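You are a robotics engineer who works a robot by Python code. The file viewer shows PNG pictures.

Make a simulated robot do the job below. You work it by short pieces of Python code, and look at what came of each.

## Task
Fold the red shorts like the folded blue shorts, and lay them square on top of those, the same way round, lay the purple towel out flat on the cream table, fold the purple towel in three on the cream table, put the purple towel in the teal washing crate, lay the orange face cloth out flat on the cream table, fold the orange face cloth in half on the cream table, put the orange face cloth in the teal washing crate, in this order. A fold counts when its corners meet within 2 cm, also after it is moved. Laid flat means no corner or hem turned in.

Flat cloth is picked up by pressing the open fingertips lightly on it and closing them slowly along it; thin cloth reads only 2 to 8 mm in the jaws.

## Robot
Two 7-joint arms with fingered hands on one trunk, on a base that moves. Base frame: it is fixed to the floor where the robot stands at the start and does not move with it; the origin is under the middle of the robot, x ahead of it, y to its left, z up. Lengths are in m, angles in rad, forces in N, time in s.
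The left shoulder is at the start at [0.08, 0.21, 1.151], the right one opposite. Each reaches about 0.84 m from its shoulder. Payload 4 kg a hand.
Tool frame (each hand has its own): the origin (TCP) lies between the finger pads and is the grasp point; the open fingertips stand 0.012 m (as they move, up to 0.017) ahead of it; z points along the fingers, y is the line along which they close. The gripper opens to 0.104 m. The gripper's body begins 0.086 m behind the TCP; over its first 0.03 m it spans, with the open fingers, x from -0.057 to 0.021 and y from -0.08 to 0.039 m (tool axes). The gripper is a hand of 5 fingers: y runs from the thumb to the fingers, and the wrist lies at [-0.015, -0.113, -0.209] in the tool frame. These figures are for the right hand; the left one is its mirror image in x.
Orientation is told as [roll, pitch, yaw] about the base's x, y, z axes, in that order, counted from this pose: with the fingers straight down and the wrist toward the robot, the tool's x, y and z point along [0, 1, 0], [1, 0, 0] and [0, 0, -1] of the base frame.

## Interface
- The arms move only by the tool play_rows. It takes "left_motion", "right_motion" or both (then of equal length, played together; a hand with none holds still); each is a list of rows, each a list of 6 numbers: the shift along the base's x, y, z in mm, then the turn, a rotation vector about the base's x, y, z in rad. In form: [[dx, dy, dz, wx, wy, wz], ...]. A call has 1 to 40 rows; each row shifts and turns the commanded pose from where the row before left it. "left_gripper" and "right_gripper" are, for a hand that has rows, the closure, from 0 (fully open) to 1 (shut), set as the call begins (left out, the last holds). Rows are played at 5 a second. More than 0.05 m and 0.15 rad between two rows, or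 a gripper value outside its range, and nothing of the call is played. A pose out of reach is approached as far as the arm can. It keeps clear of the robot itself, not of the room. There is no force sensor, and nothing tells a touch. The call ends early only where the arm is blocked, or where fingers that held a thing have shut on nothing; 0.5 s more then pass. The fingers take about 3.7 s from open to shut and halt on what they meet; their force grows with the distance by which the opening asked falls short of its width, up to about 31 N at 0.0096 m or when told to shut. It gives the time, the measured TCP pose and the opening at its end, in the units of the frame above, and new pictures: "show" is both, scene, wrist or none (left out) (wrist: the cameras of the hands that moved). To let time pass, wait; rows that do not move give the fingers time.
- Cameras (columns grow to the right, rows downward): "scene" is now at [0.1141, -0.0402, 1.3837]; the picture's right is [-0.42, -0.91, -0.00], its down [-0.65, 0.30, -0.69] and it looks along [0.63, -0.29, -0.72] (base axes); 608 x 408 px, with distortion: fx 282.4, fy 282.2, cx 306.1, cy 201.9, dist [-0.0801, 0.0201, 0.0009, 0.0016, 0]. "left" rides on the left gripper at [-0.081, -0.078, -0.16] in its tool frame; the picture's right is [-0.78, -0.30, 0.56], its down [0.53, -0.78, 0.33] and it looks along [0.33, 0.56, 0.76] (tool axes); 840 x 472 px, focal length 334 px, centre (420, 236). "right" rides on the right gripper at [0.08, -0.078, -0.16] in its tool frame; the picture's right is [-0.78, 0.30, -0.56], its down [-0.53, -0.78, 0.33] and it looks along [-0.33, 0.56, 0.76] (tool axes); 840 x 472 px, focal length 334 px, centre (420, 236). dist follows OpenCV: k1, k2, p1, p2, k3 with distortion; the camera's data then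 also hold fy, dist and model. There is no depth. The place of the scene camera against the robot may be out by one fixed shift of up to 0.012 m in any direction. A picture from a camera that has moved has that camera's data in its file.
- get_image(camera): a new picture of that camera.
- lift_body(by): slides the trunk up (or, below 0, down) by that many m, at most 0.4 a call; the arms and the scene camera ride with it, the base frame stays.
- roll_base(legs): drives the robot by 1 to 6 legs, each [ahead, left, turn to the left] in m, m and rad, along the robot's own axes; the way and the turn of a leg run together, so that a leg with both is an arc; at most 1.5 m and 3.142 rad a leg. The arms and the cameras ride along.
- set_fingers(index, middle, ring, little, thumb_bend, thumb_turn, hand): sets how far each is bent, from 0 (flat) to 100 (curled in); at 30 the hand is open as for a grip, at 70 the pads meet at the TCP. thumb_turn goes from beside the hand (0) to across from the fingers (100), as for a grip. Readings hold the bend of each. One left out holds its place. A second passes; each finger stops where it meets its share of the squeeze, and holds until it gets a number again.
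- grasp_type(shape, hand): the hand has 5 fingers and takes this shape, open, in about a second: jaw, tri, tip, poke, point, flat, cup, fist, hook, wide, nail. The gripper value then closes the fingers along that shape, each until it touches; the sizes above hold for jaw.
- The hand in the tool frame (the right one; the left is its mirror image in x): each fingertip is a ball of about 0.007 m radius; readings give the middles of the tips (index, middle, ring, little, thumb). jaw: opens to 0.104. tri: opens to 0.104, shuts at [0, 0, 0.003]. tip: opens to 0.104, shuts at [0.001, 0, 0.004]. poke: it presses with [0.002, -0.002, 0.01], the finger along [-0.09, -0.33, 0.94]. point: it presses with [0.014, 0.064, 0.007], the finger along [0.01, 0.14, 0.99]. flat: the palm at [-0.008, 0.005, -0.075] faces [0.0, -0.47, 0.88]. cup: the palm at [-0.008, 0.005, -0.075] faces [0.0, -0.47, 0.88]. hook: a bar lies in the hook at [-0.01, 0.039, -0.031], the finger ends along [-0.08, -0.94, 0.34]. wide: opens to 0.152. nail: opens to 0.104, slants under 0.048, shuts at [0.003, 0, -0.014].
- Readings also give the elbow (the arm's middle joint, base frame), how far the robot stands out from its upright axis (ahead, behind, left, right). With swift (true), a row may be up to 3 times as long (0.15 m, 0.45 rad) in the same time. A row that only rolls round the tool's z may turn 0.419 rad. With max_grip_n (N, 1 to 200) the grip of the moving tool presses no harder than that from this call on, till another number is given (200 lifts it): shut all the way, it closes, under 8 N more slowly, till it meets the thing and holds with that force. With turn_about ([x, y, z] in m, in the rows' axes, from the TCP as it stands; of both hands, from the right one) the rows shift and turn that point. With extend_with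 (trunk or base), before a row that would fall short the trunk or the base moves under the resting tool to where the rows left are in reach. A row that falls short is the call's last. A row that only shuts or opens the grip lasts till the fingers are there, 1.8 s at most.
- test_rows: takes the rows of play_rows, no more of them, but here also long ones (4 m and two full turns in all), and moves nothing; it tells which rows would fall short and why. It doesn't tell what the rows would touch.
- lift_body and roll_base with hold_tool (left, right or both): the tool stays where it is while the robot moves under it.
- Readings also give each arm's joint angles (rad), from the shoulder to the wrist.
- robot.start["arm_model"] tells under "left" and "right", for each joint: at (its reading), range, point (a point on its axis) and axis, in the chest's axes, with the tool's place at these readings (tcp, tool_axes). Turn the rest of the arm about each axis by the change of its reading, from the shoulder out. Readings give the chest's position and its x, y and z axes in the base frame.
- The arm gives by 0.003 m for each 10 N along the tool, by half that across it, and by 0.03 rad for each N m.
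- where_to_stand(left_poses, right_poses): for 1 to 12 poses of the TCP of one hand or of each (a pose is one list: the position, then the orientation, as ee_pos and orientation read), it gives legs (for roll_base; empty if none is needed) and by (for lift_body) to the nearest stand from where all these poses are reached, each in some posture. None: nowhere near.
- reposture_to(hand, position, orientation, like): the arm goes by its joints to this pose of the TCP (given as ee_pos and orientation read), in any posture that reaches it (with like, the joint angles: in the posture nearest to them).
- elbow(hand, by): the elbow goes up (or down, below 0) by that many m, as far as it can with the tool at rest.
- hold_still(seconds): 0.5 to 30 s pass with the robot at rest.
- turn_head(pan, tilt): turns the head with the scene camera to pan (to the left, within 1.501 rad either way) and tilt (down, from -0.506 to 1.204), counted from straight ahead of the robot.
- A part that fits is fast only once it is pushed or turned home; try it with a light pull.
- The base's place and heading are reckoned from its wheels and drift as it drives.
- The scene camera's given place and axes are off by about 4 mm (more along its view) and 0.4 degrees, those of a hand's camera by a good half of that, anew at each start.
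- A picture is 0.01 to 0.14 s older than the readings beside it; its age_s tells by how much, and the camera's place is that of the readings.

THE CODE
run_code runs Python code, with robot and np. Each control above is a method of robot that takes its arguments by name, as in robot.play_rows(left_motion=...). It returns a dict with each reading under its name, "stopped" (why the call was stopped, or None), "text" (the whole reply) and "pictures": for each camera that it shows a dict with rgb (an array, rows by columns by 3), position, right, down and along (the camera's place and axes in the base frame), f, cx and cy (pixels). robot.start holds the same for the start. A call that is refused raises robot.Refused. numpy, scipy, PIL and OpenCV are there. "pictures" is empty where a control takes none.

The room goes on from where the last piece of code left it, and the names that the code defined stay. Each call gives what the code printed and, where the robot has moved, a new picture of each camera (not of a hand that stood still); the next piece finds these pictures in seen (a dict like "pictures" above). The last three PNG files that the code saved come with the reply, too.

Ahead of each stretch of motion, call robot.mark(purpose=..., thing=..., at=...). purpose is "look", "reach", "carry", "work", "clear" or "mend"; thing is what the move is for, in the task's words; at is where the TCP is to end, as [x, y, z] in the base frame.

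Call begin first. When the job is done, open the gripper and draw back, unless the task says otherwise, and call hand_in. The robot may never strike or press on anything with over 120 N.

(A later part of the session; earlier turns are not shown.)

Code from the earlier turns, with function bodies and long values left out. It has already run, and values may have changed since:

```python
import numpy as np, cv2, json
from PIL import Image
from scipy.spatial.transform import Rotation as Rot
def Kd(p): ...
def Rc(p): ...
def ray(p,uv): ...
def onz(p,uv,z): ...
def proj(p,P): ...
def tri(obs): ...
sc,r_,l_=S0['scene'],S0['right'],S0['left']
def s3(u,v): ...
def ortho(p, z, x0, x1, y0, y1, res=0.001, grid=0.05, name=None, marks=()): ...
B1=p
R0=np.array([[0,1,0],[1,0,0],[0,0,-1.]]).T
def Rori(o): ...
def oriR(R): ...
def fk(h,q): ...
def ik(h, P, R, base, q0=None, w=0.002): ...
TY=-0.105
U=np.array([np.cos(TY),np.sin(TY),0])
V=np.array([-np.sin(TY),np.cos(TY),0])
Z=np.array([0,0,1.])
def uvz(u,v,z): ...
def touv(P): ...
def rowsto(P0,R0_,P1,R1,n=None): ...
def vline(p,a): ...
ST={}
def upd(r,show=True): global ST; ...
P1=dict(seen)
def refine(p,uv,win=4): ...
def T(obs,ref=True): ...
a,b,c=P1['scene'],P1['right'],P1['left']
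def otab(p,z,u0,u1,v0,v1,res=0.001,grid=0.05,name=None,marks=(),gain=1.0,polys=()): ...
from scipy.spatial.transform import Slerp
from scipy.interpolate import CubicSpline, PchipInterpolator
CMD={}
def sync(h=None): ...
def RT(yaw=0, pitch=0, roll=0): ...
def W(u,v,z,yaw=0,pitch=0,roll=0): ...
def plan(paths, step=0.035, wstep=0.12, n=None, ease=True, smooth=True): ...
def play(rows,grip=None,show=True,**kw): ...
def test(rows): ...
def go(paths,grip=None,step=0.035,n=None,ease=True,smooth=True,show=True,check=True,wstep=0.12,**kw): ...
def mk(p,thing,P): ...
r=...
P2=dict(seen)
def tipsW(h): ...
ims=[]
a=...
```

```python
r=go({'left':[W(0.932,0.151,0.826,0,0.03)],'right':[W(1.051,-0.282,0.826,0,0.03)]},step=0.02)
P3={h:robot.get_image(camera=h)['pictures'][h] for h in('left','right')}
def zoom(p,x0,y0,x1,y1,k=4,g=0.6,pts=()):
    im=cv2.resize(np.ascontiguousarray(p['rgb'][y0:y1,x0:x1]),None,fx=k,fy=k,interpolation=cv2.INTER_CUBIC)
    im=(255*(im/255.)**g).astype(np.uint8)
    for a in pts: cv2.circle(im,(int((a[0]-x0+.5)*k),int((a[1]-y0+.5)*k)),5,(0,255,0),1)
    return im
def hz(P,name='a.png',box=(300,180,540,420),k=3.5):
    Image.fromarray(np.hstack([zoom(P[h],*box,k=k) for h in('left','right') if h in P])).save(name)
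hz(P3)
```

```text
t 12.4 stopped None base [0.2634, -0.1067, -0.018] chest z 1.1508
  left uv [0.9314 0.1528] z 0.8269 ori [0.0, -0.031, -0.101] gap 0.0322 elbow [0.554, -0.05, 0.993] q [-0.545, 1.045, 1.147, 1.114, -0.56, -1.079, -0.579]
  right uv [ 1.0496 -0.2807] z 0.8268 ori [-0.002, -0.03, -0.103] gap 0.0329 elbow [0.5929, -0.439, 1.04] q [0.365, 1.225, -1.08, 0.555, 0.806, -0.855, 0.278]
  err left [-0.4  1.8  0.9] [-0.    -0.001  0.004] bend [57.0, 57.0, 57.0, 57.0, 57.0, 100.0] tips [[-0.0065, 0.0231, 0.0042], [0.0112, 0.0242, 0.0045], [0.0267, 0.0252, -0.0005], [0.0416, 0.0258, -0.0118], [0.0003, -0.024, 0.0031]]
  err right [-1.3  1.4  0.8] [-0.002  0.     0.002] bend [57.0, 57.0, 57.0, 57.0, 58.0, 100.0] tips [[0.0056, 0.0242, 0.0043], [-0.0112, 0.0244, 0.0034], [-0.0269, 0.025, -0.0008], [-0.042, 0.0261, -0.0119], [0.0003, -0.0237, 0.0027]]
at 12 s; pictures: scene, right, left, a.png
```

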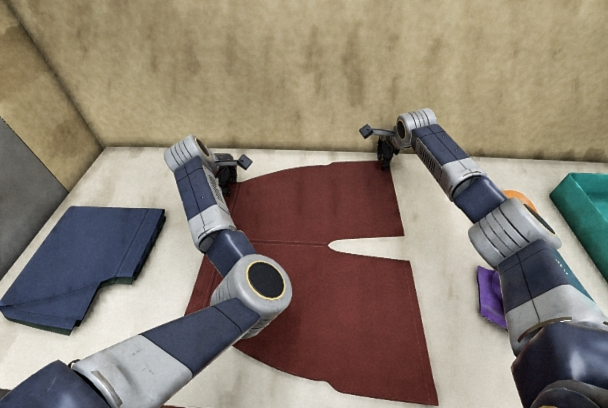

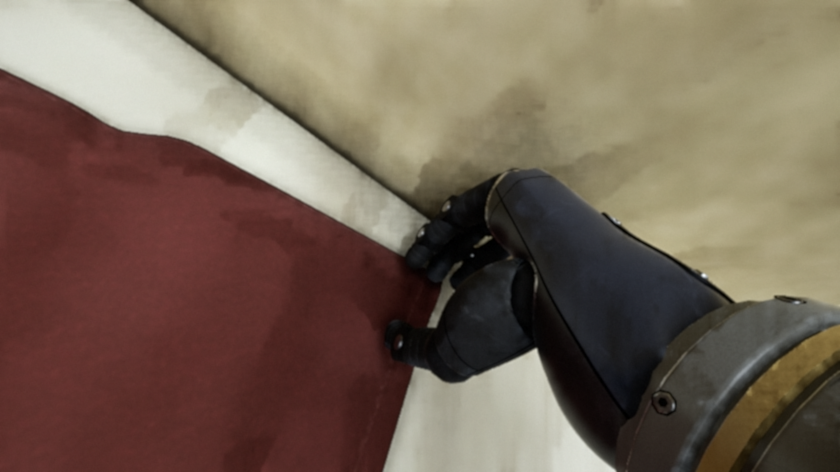

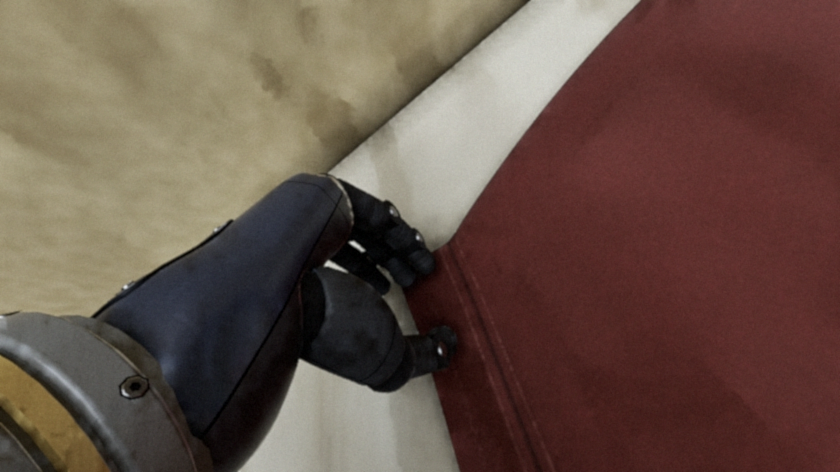

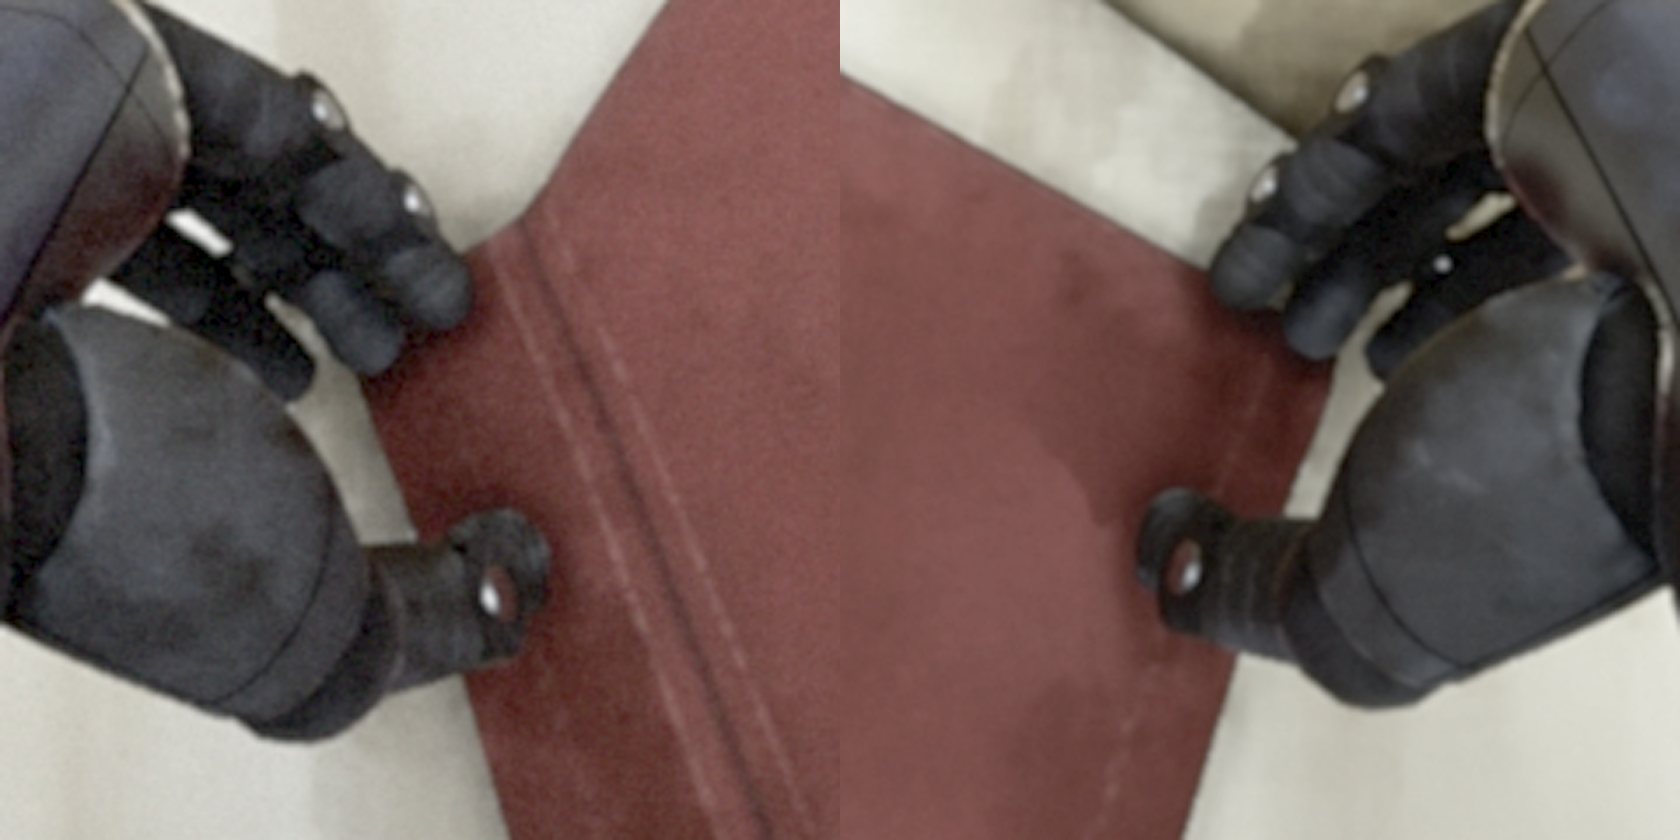

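```python
def zfit(pa,pb,box,zs,res=0.0005):
    out=[]
    for z in zs:
        A=otab(pa,z,*box,res=res,grid=0).astype(float);B=otab(pb,z,*box,res=res,grid=0).astype(float)
        A=cv2.GaussianBlur(A[...,1],(0,0),1.5);B=cv2.GaussianBlur(B[...,1],(0,0),1.5)
        out.append(np.corrcoef(A.ravel(),B.ravel())[0,1])
    return round(float(zs[int(np.argmax(out))]),4),round(max(out),4)
zs=np.arange(0.795,0.825,0.0005)
print(zfit(P2['right'],P3['right'],(1.03,1.10,-0.25,-0.08),zs),zfit(P2['right'],P3['right'],(0.96,1.0,-0.33,-0.28),zs))
print(zfit(P2['left'],P3['left'],(0.96,1.06,-0.02,0.12),zs),zfit(P2['left'],P3['left'],(0.85,0.885,0.12,0.2),zs))
```

```text
(0.797, np.float64(0.9968)) (0.795, np.float64(0.6951))
(0.805, np.float64(0.9992)) (0.798, np.float64(0.9287))
at 12 s; pictures: none, as the robot has not moved
```

```python
def shift(h,du=0,dv=0,dz=0): return (CMD[h][0]+uvz(du,dv,dz),CMD[h][1])
r=go({h:[shift(h,dz=-0.009)] for h in('left','right')},n=2,check=False)
r=go({h:[shift(h,dz=-0.003)] for h in('left','right')},n=1,check=False)
```

```text
t 13.2 stopped None base [0.2634, -0.1067, -0.018] chest z 1.1508
  left uv [0.9311 0.1527] z 0.8177 ori [0.0, -0.031, -0.101] gap 0.0322 elbow [0.552, -0.048, 0.989] q [-0.543, 1.03, 1.15, 1.101, -0.548, -1.059, -0.579]
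  right uv [ 1.0492 -0.2807] z 0.8172 ori [-0.002, -0.028, -0.103] gap 0.0329 elbow [0.593, -0.436, 1.037] q [0.358, 1.213, -1.079, 0.538, 0.803, -0.836, 0.272]
  err left [-0.7  1.8  0.7] [-0.    -0.001  0.004] bend [57.0, 57.0, 57.0, 57.0, 57.0, 100.0] tips [[-0.0065, 0.0231, 0.0042], [0.0112, 0.0242, 0.0045], [0.0267, 0.0252, -0.0005], [0.0416, 0.0258, -0.0118], [0.0003, -0.024, 0.0031]]
  err right [-1.7  1.5  0.2] [-0.002  0.002  0.002] bend [57.0, 57.0, 57.0, 57.0, 58.0, 100.0] tips [[0.0056, 0.0242, 0.0043], [-0.0112, 0.0244, 0.0034], [-0.0269, 0.025, -0.0008], [-0.042, 0.0261, -0.0119], [0.0003, -0.0237, 0.0027]]
t 14.6 stopped None base [0.2634, -0.1067, -0.018] chest z 1.1508
  left uv [0.9306 0.1523] z 0.8152 ori [0.0, -0.031, -0.101] gap 0.0322 elbow [0.551, -0.048, 0.988] q [-0.543, 1.025, 1.152, 1.1, -0.546, -1.054, -0.579]
  right uv [ 1.0493 -0.2811] z 0.8149 ori [-0.004, -0.028, -0.103] gap 0.0333 elbow [0.593, -0.435, 1.036] q [0.354, 1.211, -1.077, 0.529, 0.803, -0.829, 0.269]
  err left [-1.3  1.4  1.2] [-0.    -0.001  0.004] bend [57.0, 57.0, 57.0, 57.0, 57.0, 100.0] tips [[-0.0065, 0.0231, 0.0042], [0.0112, 0.0242, 0.0045], [0.0267, 0.0252, -0.0005], [0.0416, 0.0258, -0.0118], [0.0003, -0.024, 0.0031]]
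  err right [-1.6  1.1  0.9] [-0.004  0.002  0.002] bend [57.0, 57.0, 57.0, 57.0, 57.0, 100.0] tips [[0.0056, 0.0242, 0.0043], [-0.0112, 0.0244, 0.0034], [-0.0269, 0.025, -0.0008], [-0.042, 0.0261, -0.0119], [0.0001, -0.0246, 0.003]]
at 15 s; pictures: scene, right, left
```

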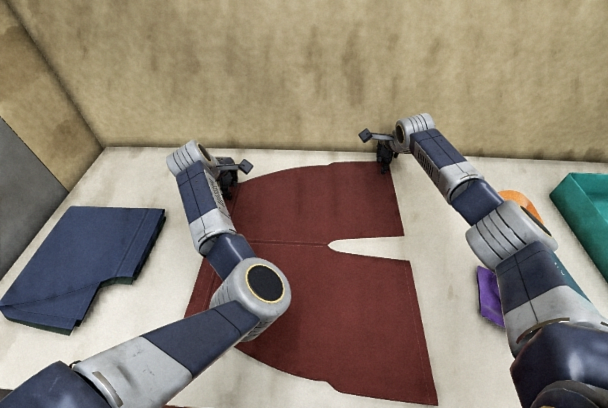

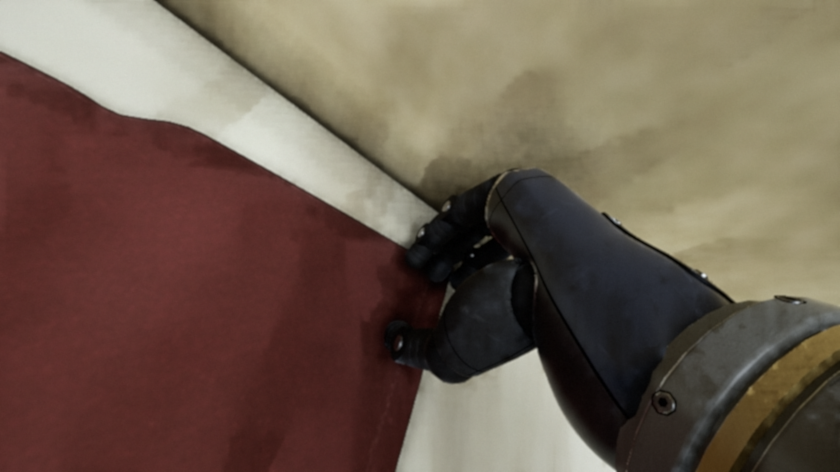

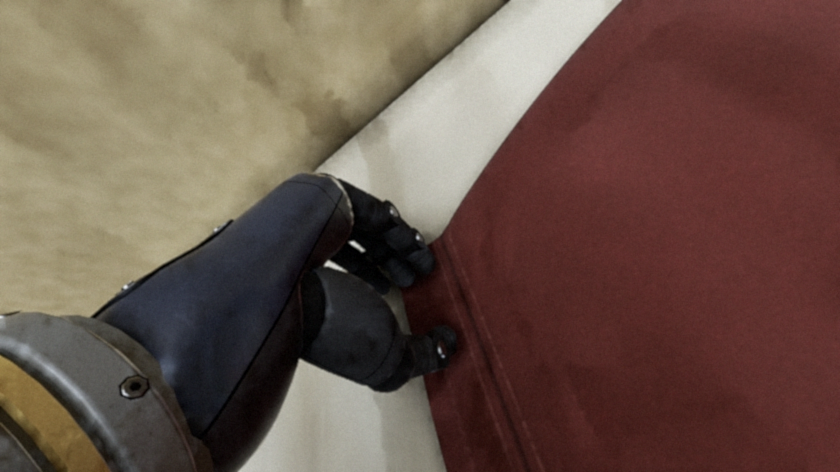

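```python
r=go({h:[shift(h,dz=-0.003)] for h in('left','right')},n=1,check=False)
def hp(hs=('left','right')): return {h:robot.get_image(camera=h)['pictures'][h] for h in hs}
P4=hp();hz(P4)
```

```text
t 15.4 stopped None base [0.2634, -0.1067, -0.018] chest z 1.1509
  left uv [0.9306 0.1518] z 0.8144 ori [0.0, -0.031, -0.099] gap 0.0325 elbow [0.551, -0.047, 0.988] q [-0.541, 1.023, 1.15, 1.093, -0.546, -1.049, -0.576]
  right uv [ 1.0493 -0.281 ] z 0.8141 ori [-0.002, -0.028, -0.103] gap 0.0339 elbow [0.594, -0.434, 1.037] q [0.347, 1.211, -1.073, 0.515, 0.806, -0.824, 0.262]
  err left [-1.3  0.9  3.4] [-0.    -0.001  0.006] bend [57.0, 57.0, 57.0, 57.0, 57.0, 100.0] tips [[-0.0065, 0.0231, 0.0042], [0.0112, 0.0242, 0.0045], [0.0267, 0.0252, -0.0005], [0.0416, 0.0258, -0.0118], [0.0003, -0.024, 0.0031]]
  err right [-1.6  1.2  3.1] [-0.002  0.002  0.002] bend [57.0, 57.0, 57.0, 57.0, 57.0, 100.0] tips [[0.0056, 0.0242, 0.0043], [-0.0112, 0.0244, 0.0034], [-0.0269, 0.025, -0.0008], [-0.042, 0.0261, -0.0119], [-0.0002, -0.024, 0.0037]]
at 15 s; pictures: scene, a.png
```

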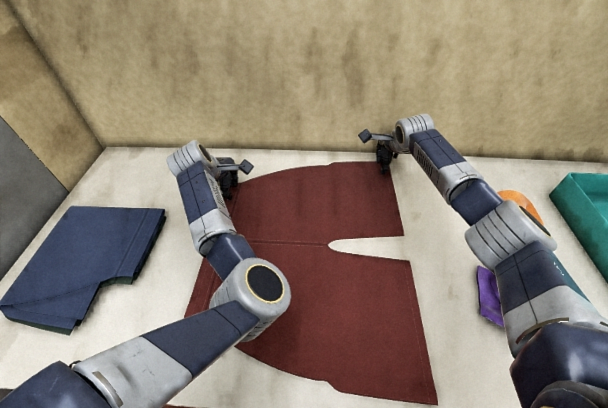

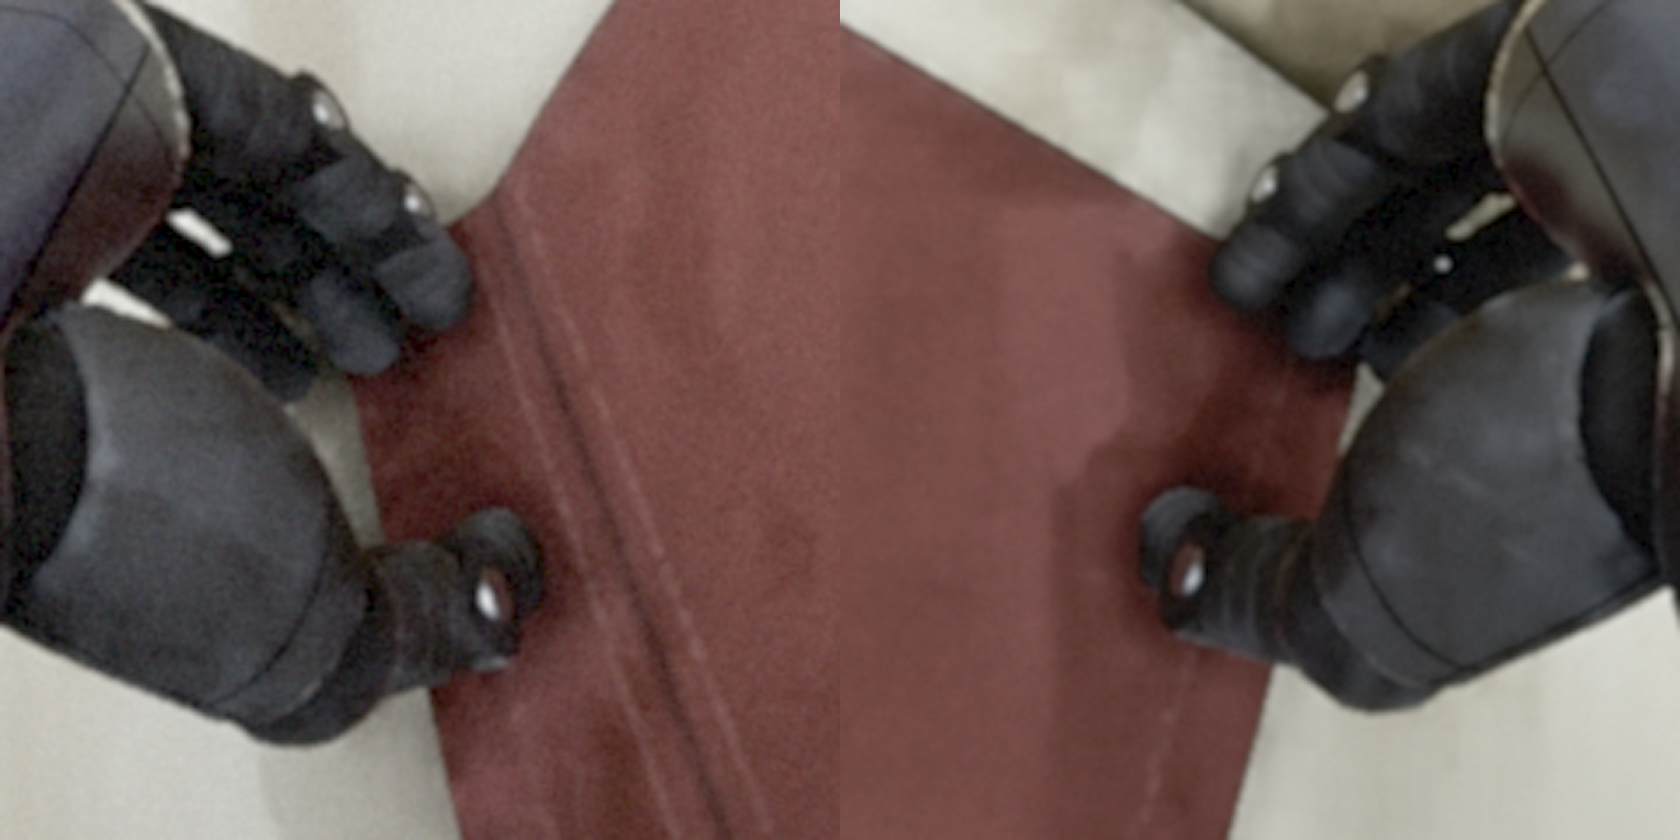

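```python
def pinch(hs,toward=None,travel=0.015,nrows=6,wait=4,**kw):
    rows={}
    for h in hs:
        y=CMD[h][1][:,1].copy();y[2]=0;y/=np.linalg.norm(y)
        sg={'thumb':-1,'fingers':1,None:0}[toward[h] if isinstance(toward,dict) else toward]
        rows[h]=[list(np.r_[sg*y*travel*1000/nrows,0,0,0])]*nrows+[[0]*6]*wait
    return play(rows,{h:1.0 for h in hs},**kw)
r=pinch(('left','right'),'thumb')
P5=hp();hz(P5)
```

```text
t 17.9 stopped None base [0.2634, -0.1067, -0.018] chest z 1.1509
  left uv [0.9159 0.1513] z 0.8153 ori [0.0, -0.037, -0.101] gap 0.0 elbow [0.541, -0.053, 0.98] q [-0.581, 0.991, 1.162, 1.173, -0.515, -1.08, -0.595]
  right uv [ 1.0338 -0.2802] z 0.815 ori [-0.002, -0.031, -0.103] gap 0.0 elbow [0.582, -0.451, 1.029] q [0.421, 1.182, -1.136, 0.658, 0.784, -0.859, 0.342]
  err left [-1.1  0.4  4.3] [-0.001 -0.007  0.004] bend [67.0, 71.0, 72.0, 72.0, 70.0, 100.0] tips [[-0.0063, 0.0049, 0.005], [0.014, 0.0027, 0.0052], [0.0264, -0.001, 0.0016], [0.0432, 0.0024, -0.012], [-0.0001, -0.0083, 0.0032]]
  err right [-2.  2.  4.] [-0.002 -0.001  0.002] bend [70.0, 71.0, 72.0, 72.0, 70.0, 100.0] tips [[0.0063, 0.0019, 0.0042], [-0.0082, 0.0041, 0.0029], [-0.0273, -0.0009, 0.0004], [-0.044, 0.0029, -0.0126], [-0.0006, -0.0046, 0.0027]]
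at 18 s; pictures: scene, right, left, a.png
```

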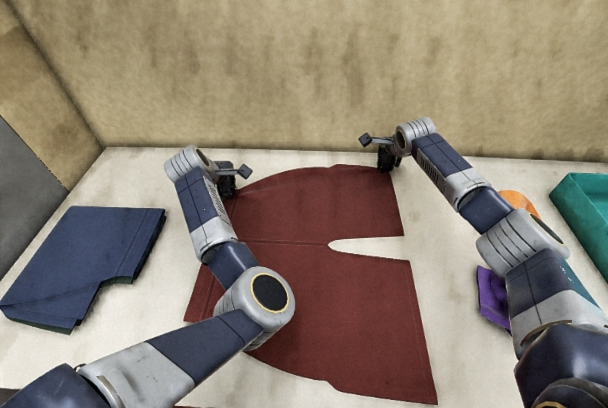

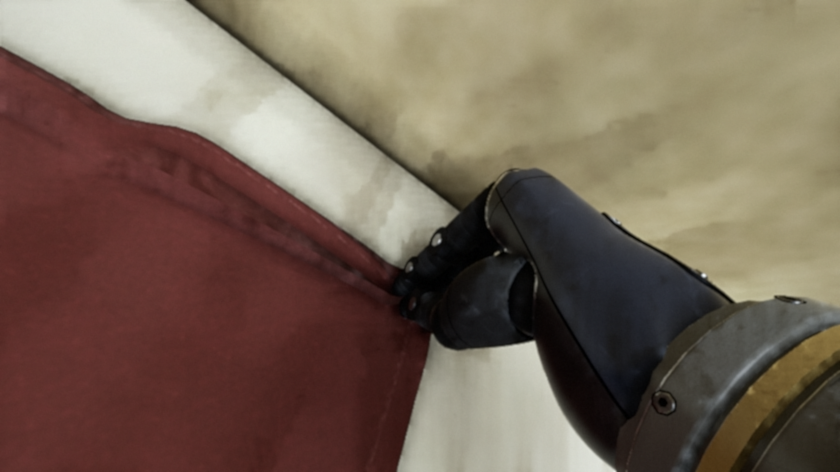

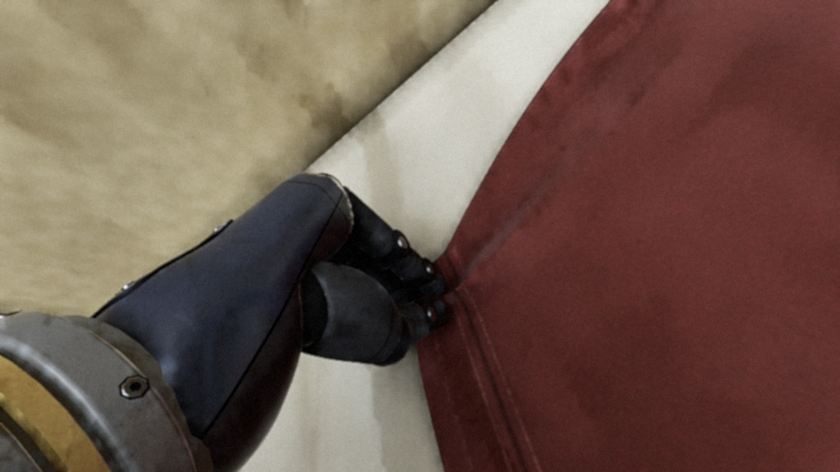

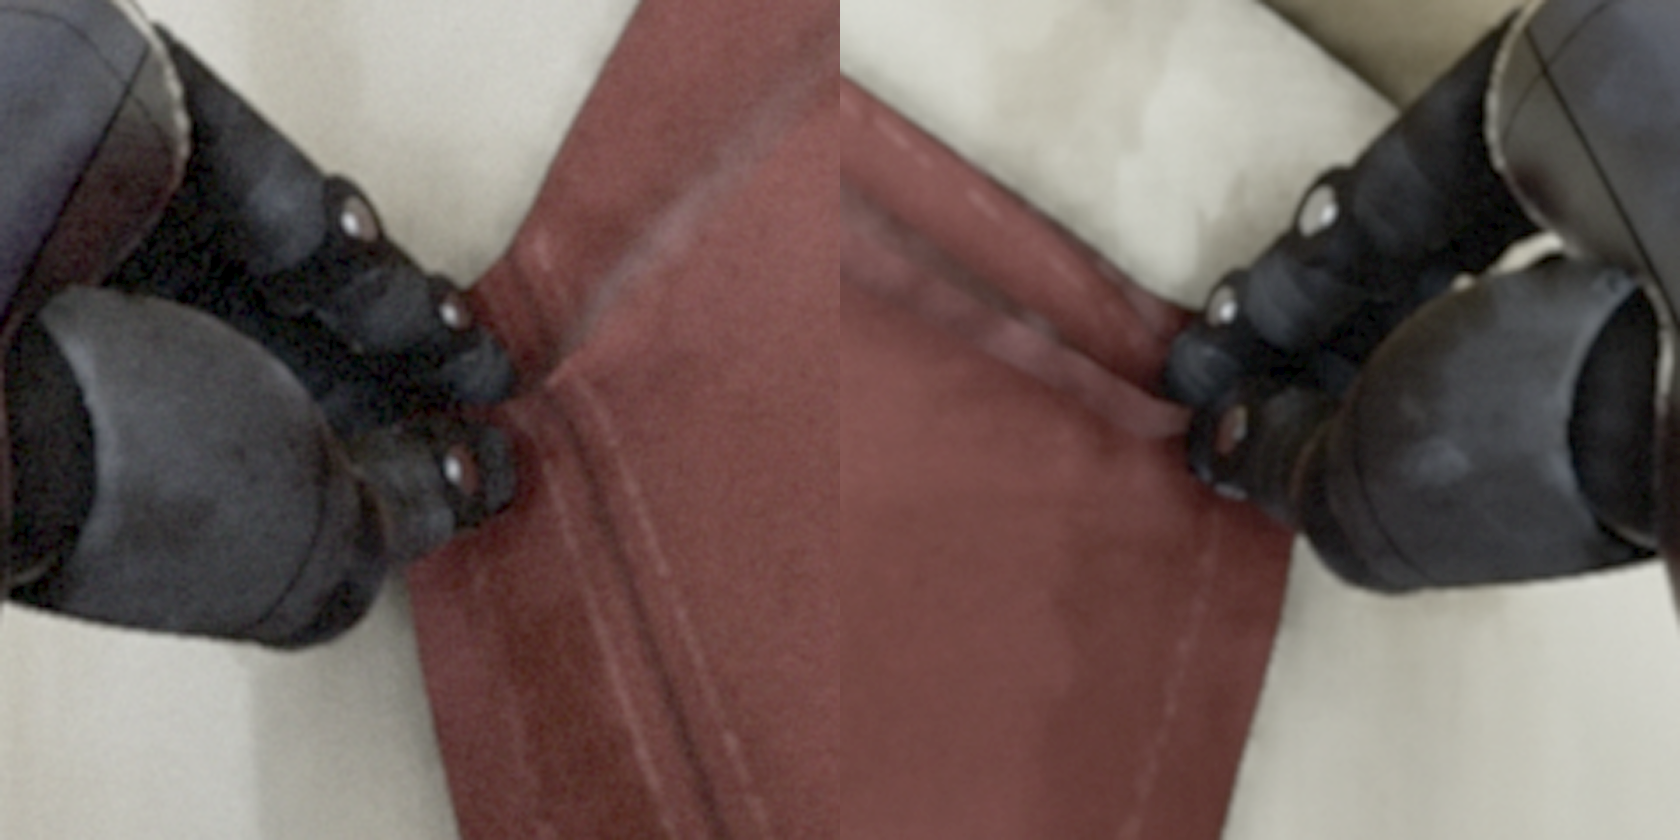

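```python
uf=0.765;rL,rR=0.151,0.268;vL,vR=0.151,-0.281
def arc(th,k,pitch):
    t=np.radians(th)
    return {'left':W(uf+k*rL*np.cos(t),vL,0.815+k*rL*np.sin(t),0,pitch),'right':W(uf+k*rR*np.cos(t),vR,0.815+k*rR*np.sin(t),0,pitch)}
def arcs(l):
    ws=[arc(*a) for a in l];return {h:[w[h] for w in ws] for h in('left','right')}
mk('work','red shorts',uvz(0.5,-0.281,0.82))
r=go(arcs([(8,0.99,0.03),(20,0.97,0.03),(35,0.96,0.05)]),step=0.025)
hz(hp())
```

```text
t 20.5 stopped None base [0.2634, -0.1067, -0.018] chest z 1.1504
  left uv [0.8831 0.1515] z 0.8989 ori [0.002, -0.045, -0.107] gap 0.0 elbow [0.539, -0.074, 0.999] q [-0.658, 1.072, 1.119, 1.436, -0.571, -1.328, -0.639]
  right uv [ 0.9733 -0.2801] z 0.9633 ori [0.0, -0.049, -0.106] gap 0.0 elbow [0.558, -0.507, 1.063] q [0.637, 1.307, -1.082, 1.194, 0.792, -1.285, 0.497]
  err left [-0.6  0.6  0.8] [ 0.003  0.005 -0.002] bend [66.0, 71.0, 72.0, 72.0, 72.0, 100.0] tips [[-0.0069, 0.0056, 0.0056], [0.0117, 0.0019, 0.0036], [0.0264, -0.001, 0.0016], [0.0432, 0.0024, -0.012], [-0.0014, -0.0076, 0.0022]]
  err right [-2.3  1.1  0.7] [ 0.     0.001 -0.001] bend [70.0, 71.0, 72.0, 72.0, 70.0, 100.0] tips [[0.0063, 0.0019, 0.0042], [-0.0111, 0.0036, 0.0045], [-0.0273, -0.0009, 0.0004], [-0.044, 0.0029, -0.0126], [-0.0022, -0.0043, 0.0015]]
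at 21 s; pictures: scene, right, left, a.png
```

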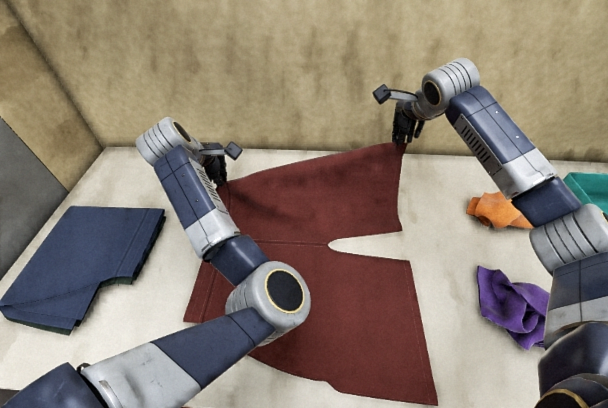

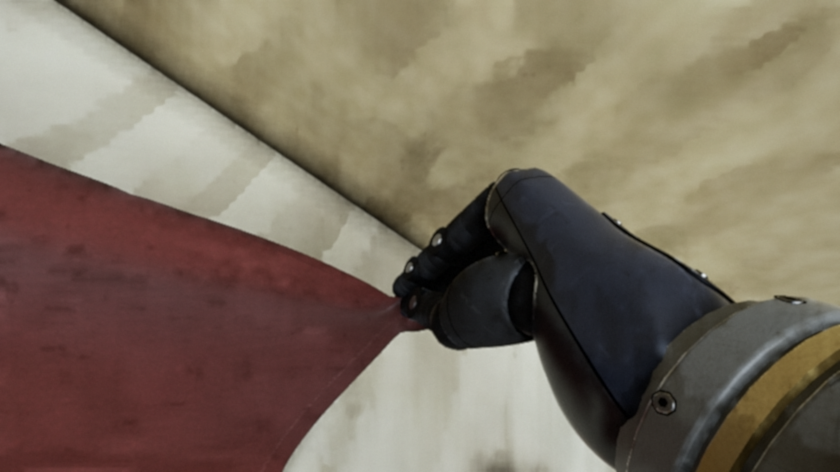

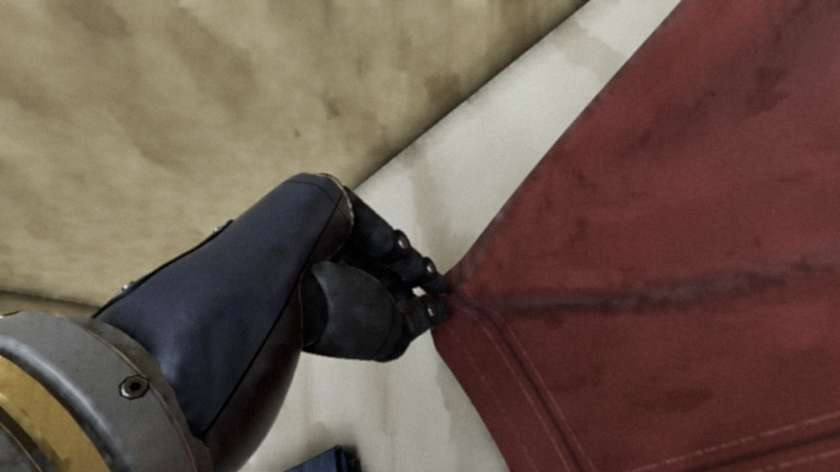

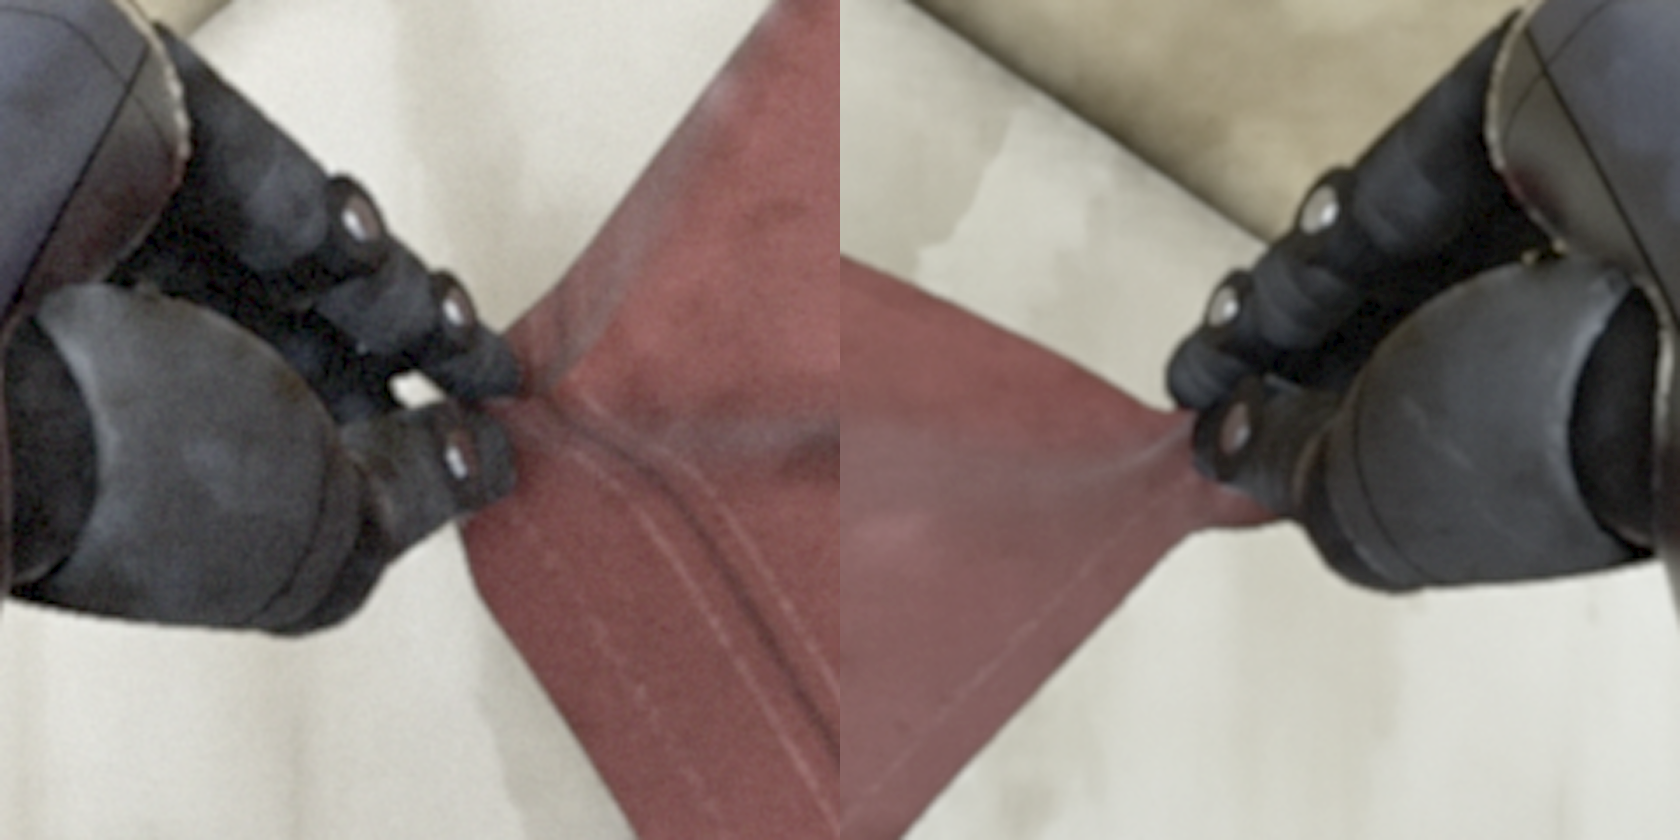

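```python
r=go(arcs([(55,0.97,0.15),(75,0.99,0.27),(95,1.0,0.38),(110,1.0,0.45)]),step=0.03)
```

```text
NOT PLAYED: right hand would fall short: row 12, 13 (row 12: the arm would meet the robot's body; short by 0.013 m and 0.017 rad; the last pose is in reach with the trunk moved by -0.05 m; with extend_with the robot looks for a place from which the rows are in reach)
at 21 s; pictures: scene
```

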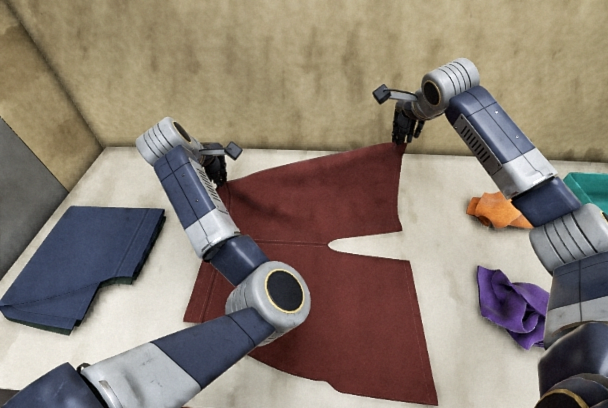

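```python
r=go(arcs([(55,0.97,0.15),(72,0.99,0.26),(88,1.0,0.36)]),step=0.03)
```

```text
t 23.5 stopped None base [0.2634, -0.1067, -0.018] chest z 1.1506
  left uv [0.7687 0.1519] z 0.9664 ori [0.002, -0.36, -0.103] gap 0.0 elbow [0.457, -0.102, 0.958] q [-0.976, 0.89, 1.281, 2.133, -0.271, -1.457, -0.805]
  right uv [ 0.7722 -0.2802] z 1.0836 ori [0.003, -0.363, -0.112] gap 0.0 elbow [0.465, -0.577, 1.059] q [1.049, 1.299, -0.948, 2.208, 0.796, -1.662, 0.843]
  err left [-1.5  1.1  0.5] [ 0.002 -0.     0.003] bend [66.0, 71.0, 72.0, 72.0, 72.0, 100.0] tips [[-0.0069, 0.0056, 0.0056], [0.0117, 0.0019, 0.0036], [0.0264, -0.001, 0.0016], [0.0432, 0.0024, -0.012], [-0.0007, -0.0058, 0.0027]]
  err right [-2.   1.   0.8] [ 0.002 -0.003 -0.006] bend [70.0, 71.0, 72.0, 72.0, 70.0, 100.0] tips [[0.0063, 0.0019, 0.0042], [-0.0111, 0.0036, 0.0045], [-0.0273, -0.0009, 0.0004], [-0.044, 0.0029, -0.0126], [-0.0022, -0.0043, 0.0015]]
at 24 s; pictures: scene, right, left
```

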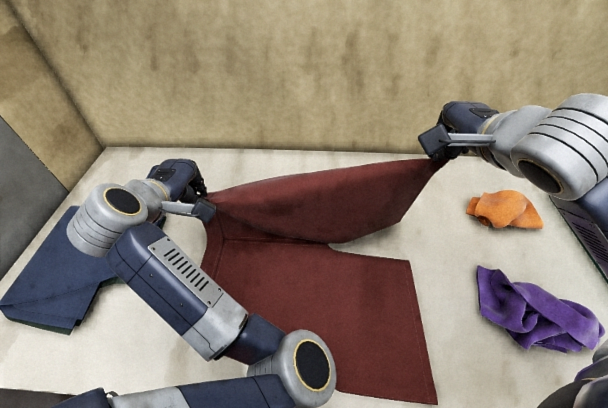

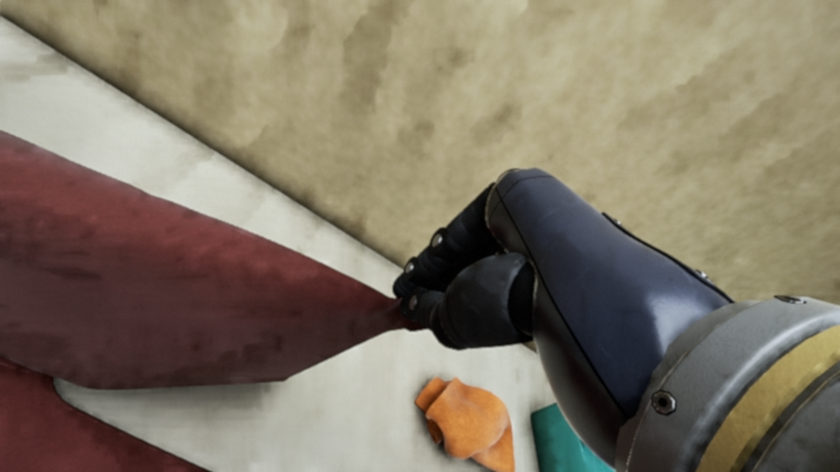

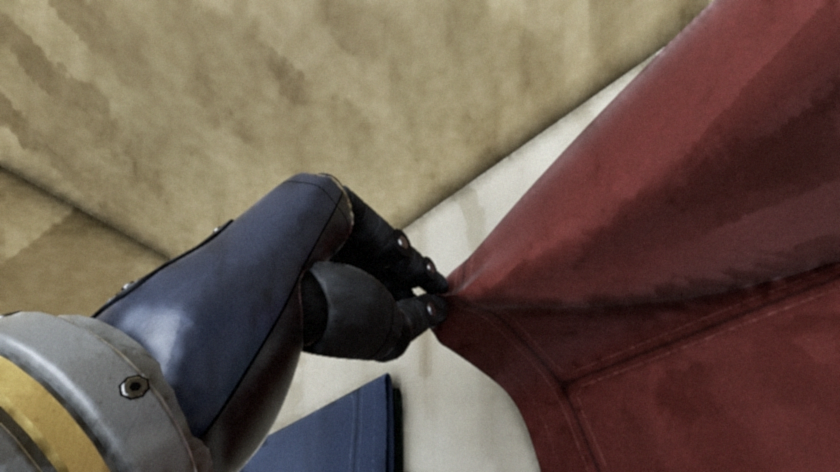

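```python
def leg_to(u,v,hd=None):
    x,y,h=ST['robot x, y, heading'];t=uvz(u,v,0)[:2]-np.array([x,y])
    dh=0 if hd is None else TY+hd-h
    # arc: displacement along own axes while turning
    c=h+dh/2;k=1 if abs(dh)<1e-6 else (dh/2)/np.sin(dh/2)
    return [float(k*(np.cos(c)*t[0]+np.sin(c)*t[1])),float(k*(-np.sin(c)*t[0]+np.cos(c)*t[1])),float(dh)]
lg=leg_to(0.05,-0.06,0);print(lg)
r=upd(robot.roll_base(legs=[lg],hold_tool='both'))
print(touv(np.array(r['robot x, y, heading'])))
```

```text
[-0.22218649006197191, 0.028200727518468794, -0.087]
t 30.9 stopped None base [0.0473, -0.0678, -0.107] chest z 1.1512
  left uv [0.7746 0.1477] z 0.9667 ori [0.004, -0.36, -0.112] gap 0.0 elbow [0.36, -0.043, 1.027] q [-0.525, 1.173, 1.098, 1.281, -0.461, -1.023, -0.661]
  right uv [ 0.7744 -0.285 ] z 1.0841 ori [0.0, -0.363, -0.115] gap 0.0 elbow [0.322, -0.485, 1.101] q [0.579, 1.438, -1.018, 1.237, 0.73, -1.148, 0.534]
[ 0.0541 -0.0625]
at 31 s; pictures: scene, right, left
```

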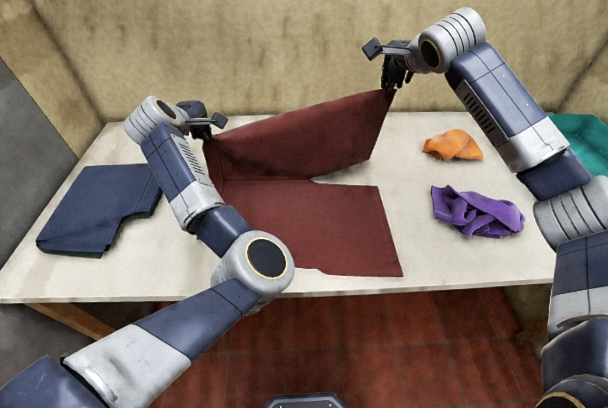

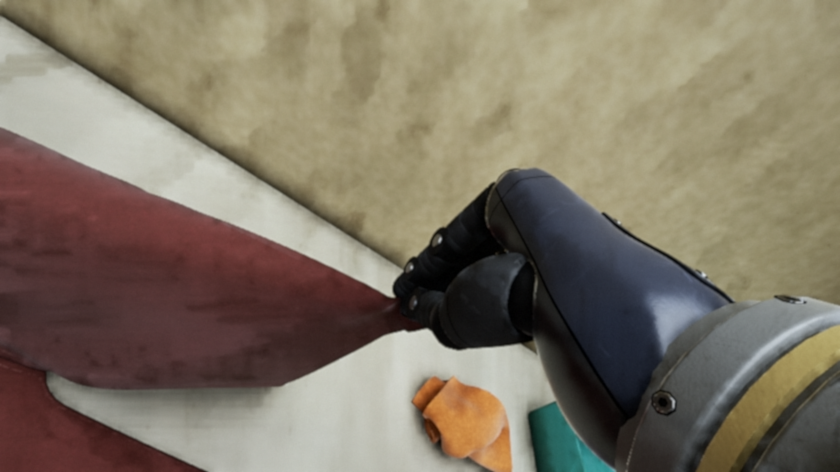

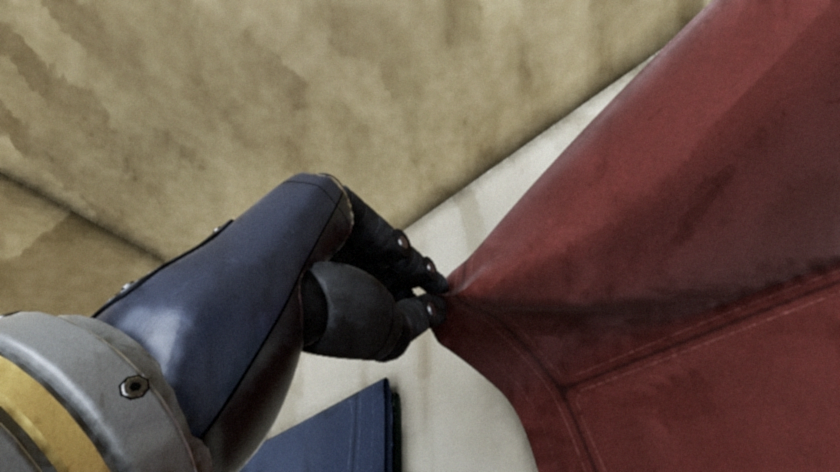

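```python
r=upd(robot.play_rows(left_motion=[[0]*6],right_motion=[[0]*6])) if False else None
sync()
r=go(arcs([(110,1.01,0.42),(135,1.02,0.48),(152,1.02,0.5),(166,1.02,0.5)]),step=0.035)
P6=dict(hp(('left','right','scene')))
otab(P6['scene'],0.805,0.38,0.9,-0.45,0.3,res=0.0006,name='b.png',gain=1.4);
```

```text
t 34.8 stopped None base [0.0473, -0.0678, -0.107] chest z 1.1511
  left uv [0.6156 0.1508] z 0.8516 ori [-0.003, -0.499, -0.105] gap 0.0 elbow [0.179, -0.019, 0.893] q [-1.143, 0.536, 1.581, 1.857, 0.161, -0.876, -0.77]
  right uv [ 0.4994 -0.281 ] z 0.8807 ori [0.0, -0.499, -0.107] gap 0.0 elbow [0.021, -0.487, 0.945] q [1.775, 0.78, -2.142, 2.269, -0.166, -0.867, 0.899]
  err left [ 0.  -0.2 -0.7] [-0.003  0.001 -0.001] bend [66.0, 71.0, 72.0, 72.0, 72.0, 100.0] tips [[-0.0069, 0.0056, 0.0056], [0.0117, 0.0019, 0.0036], [0.0264, -0.001, 0.0016], [0.0432, 0.0024, -0.012], [-0.0007, -0.0058, 0.0027]]
  err right [-0.4  0.  -0.4] [ 0.     0.001 -0.002] bend [71.0, 71.0, 72.0, 72.0, 70.0, 100.0] tips [[0.0066, 0.0009, 0.004], [-0.0111, 0.0036, 0.0045], [-0.0273, -0.0009, 0.0004], [-0.044, 0.0029, -0.0126], [-0.0022, -0.0043, 0.0015]]
at 35 s; pictures: scene, right, left, b.png
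```

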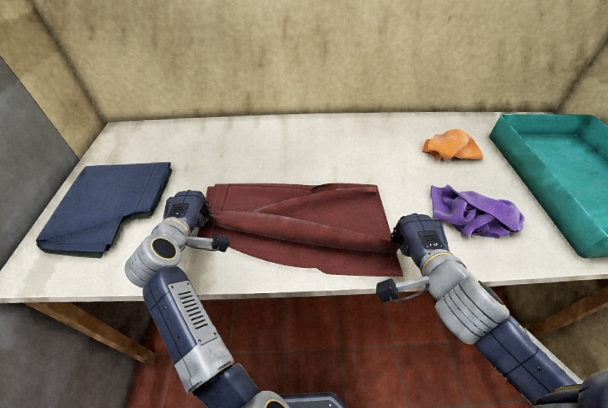

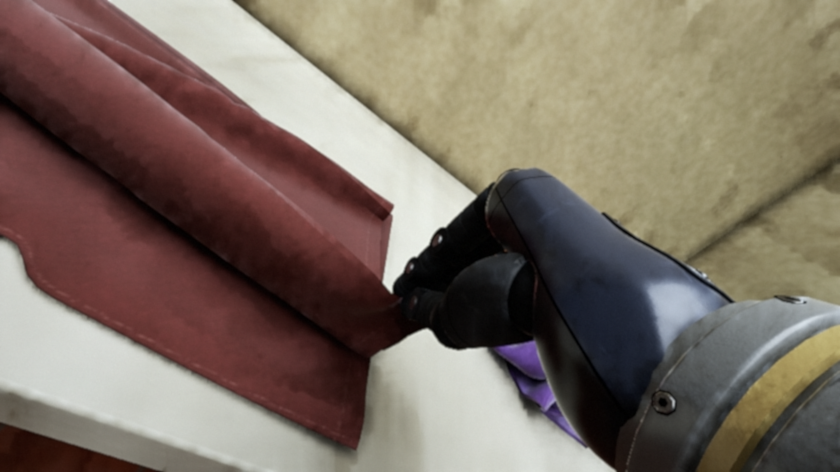

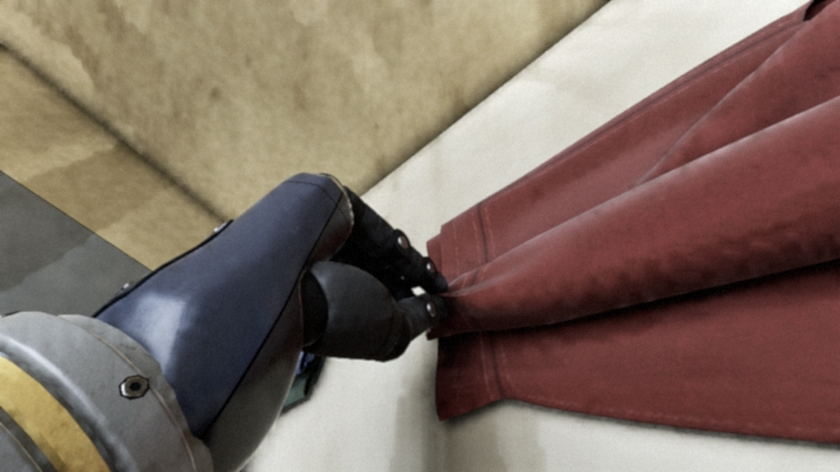

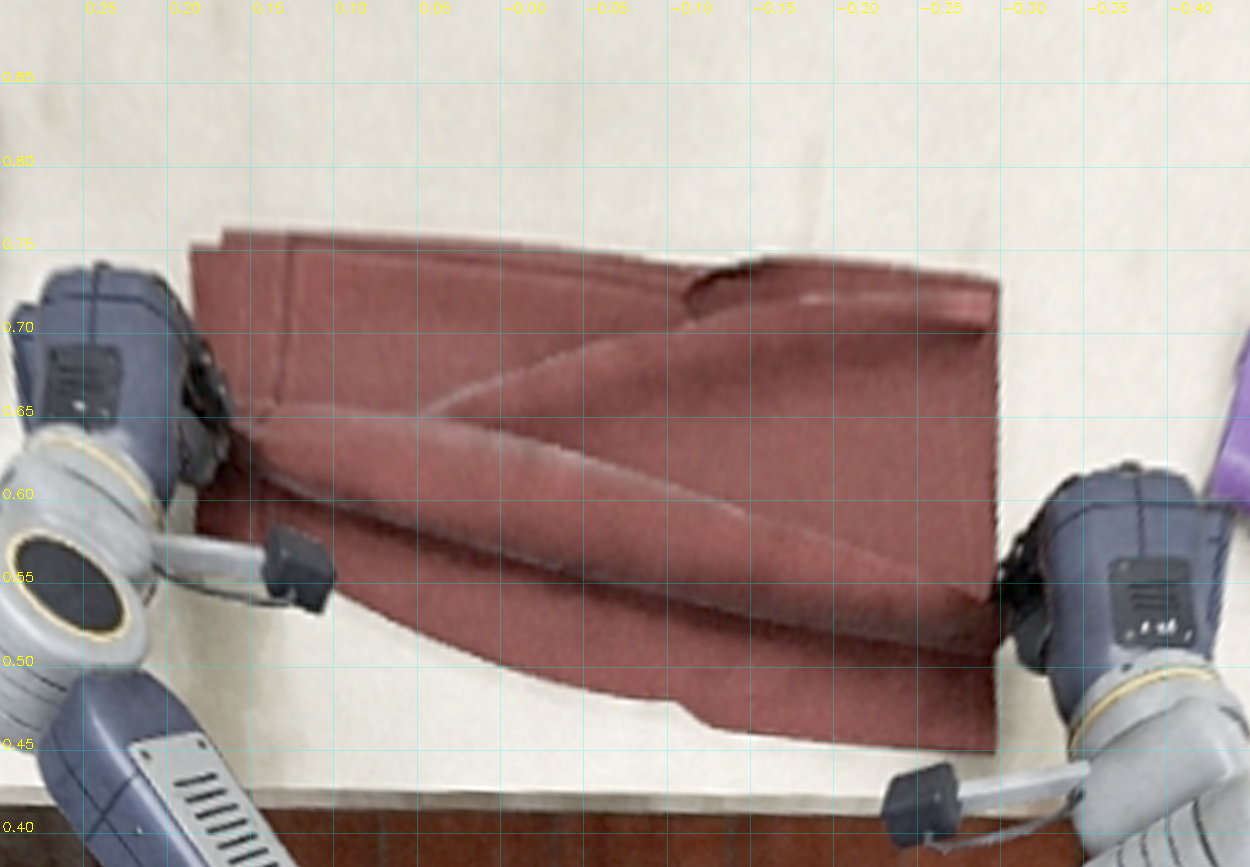

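```python
Image.fromarray(zoom(P6['scene'],170,165,440,295,k=6,g=0.65)).save('a.png')
Image.fromarray(zoom(P6['left'],380,0,840,472,k=2.6,g=0.6)).save('b.png')
Image.fromarray(zoom(P6['right'],0,0,460,472,k=2.6,g=0.6)).save('c.png')
```

```text
at 35 s; pictures: a.png, b.png, c.png
```

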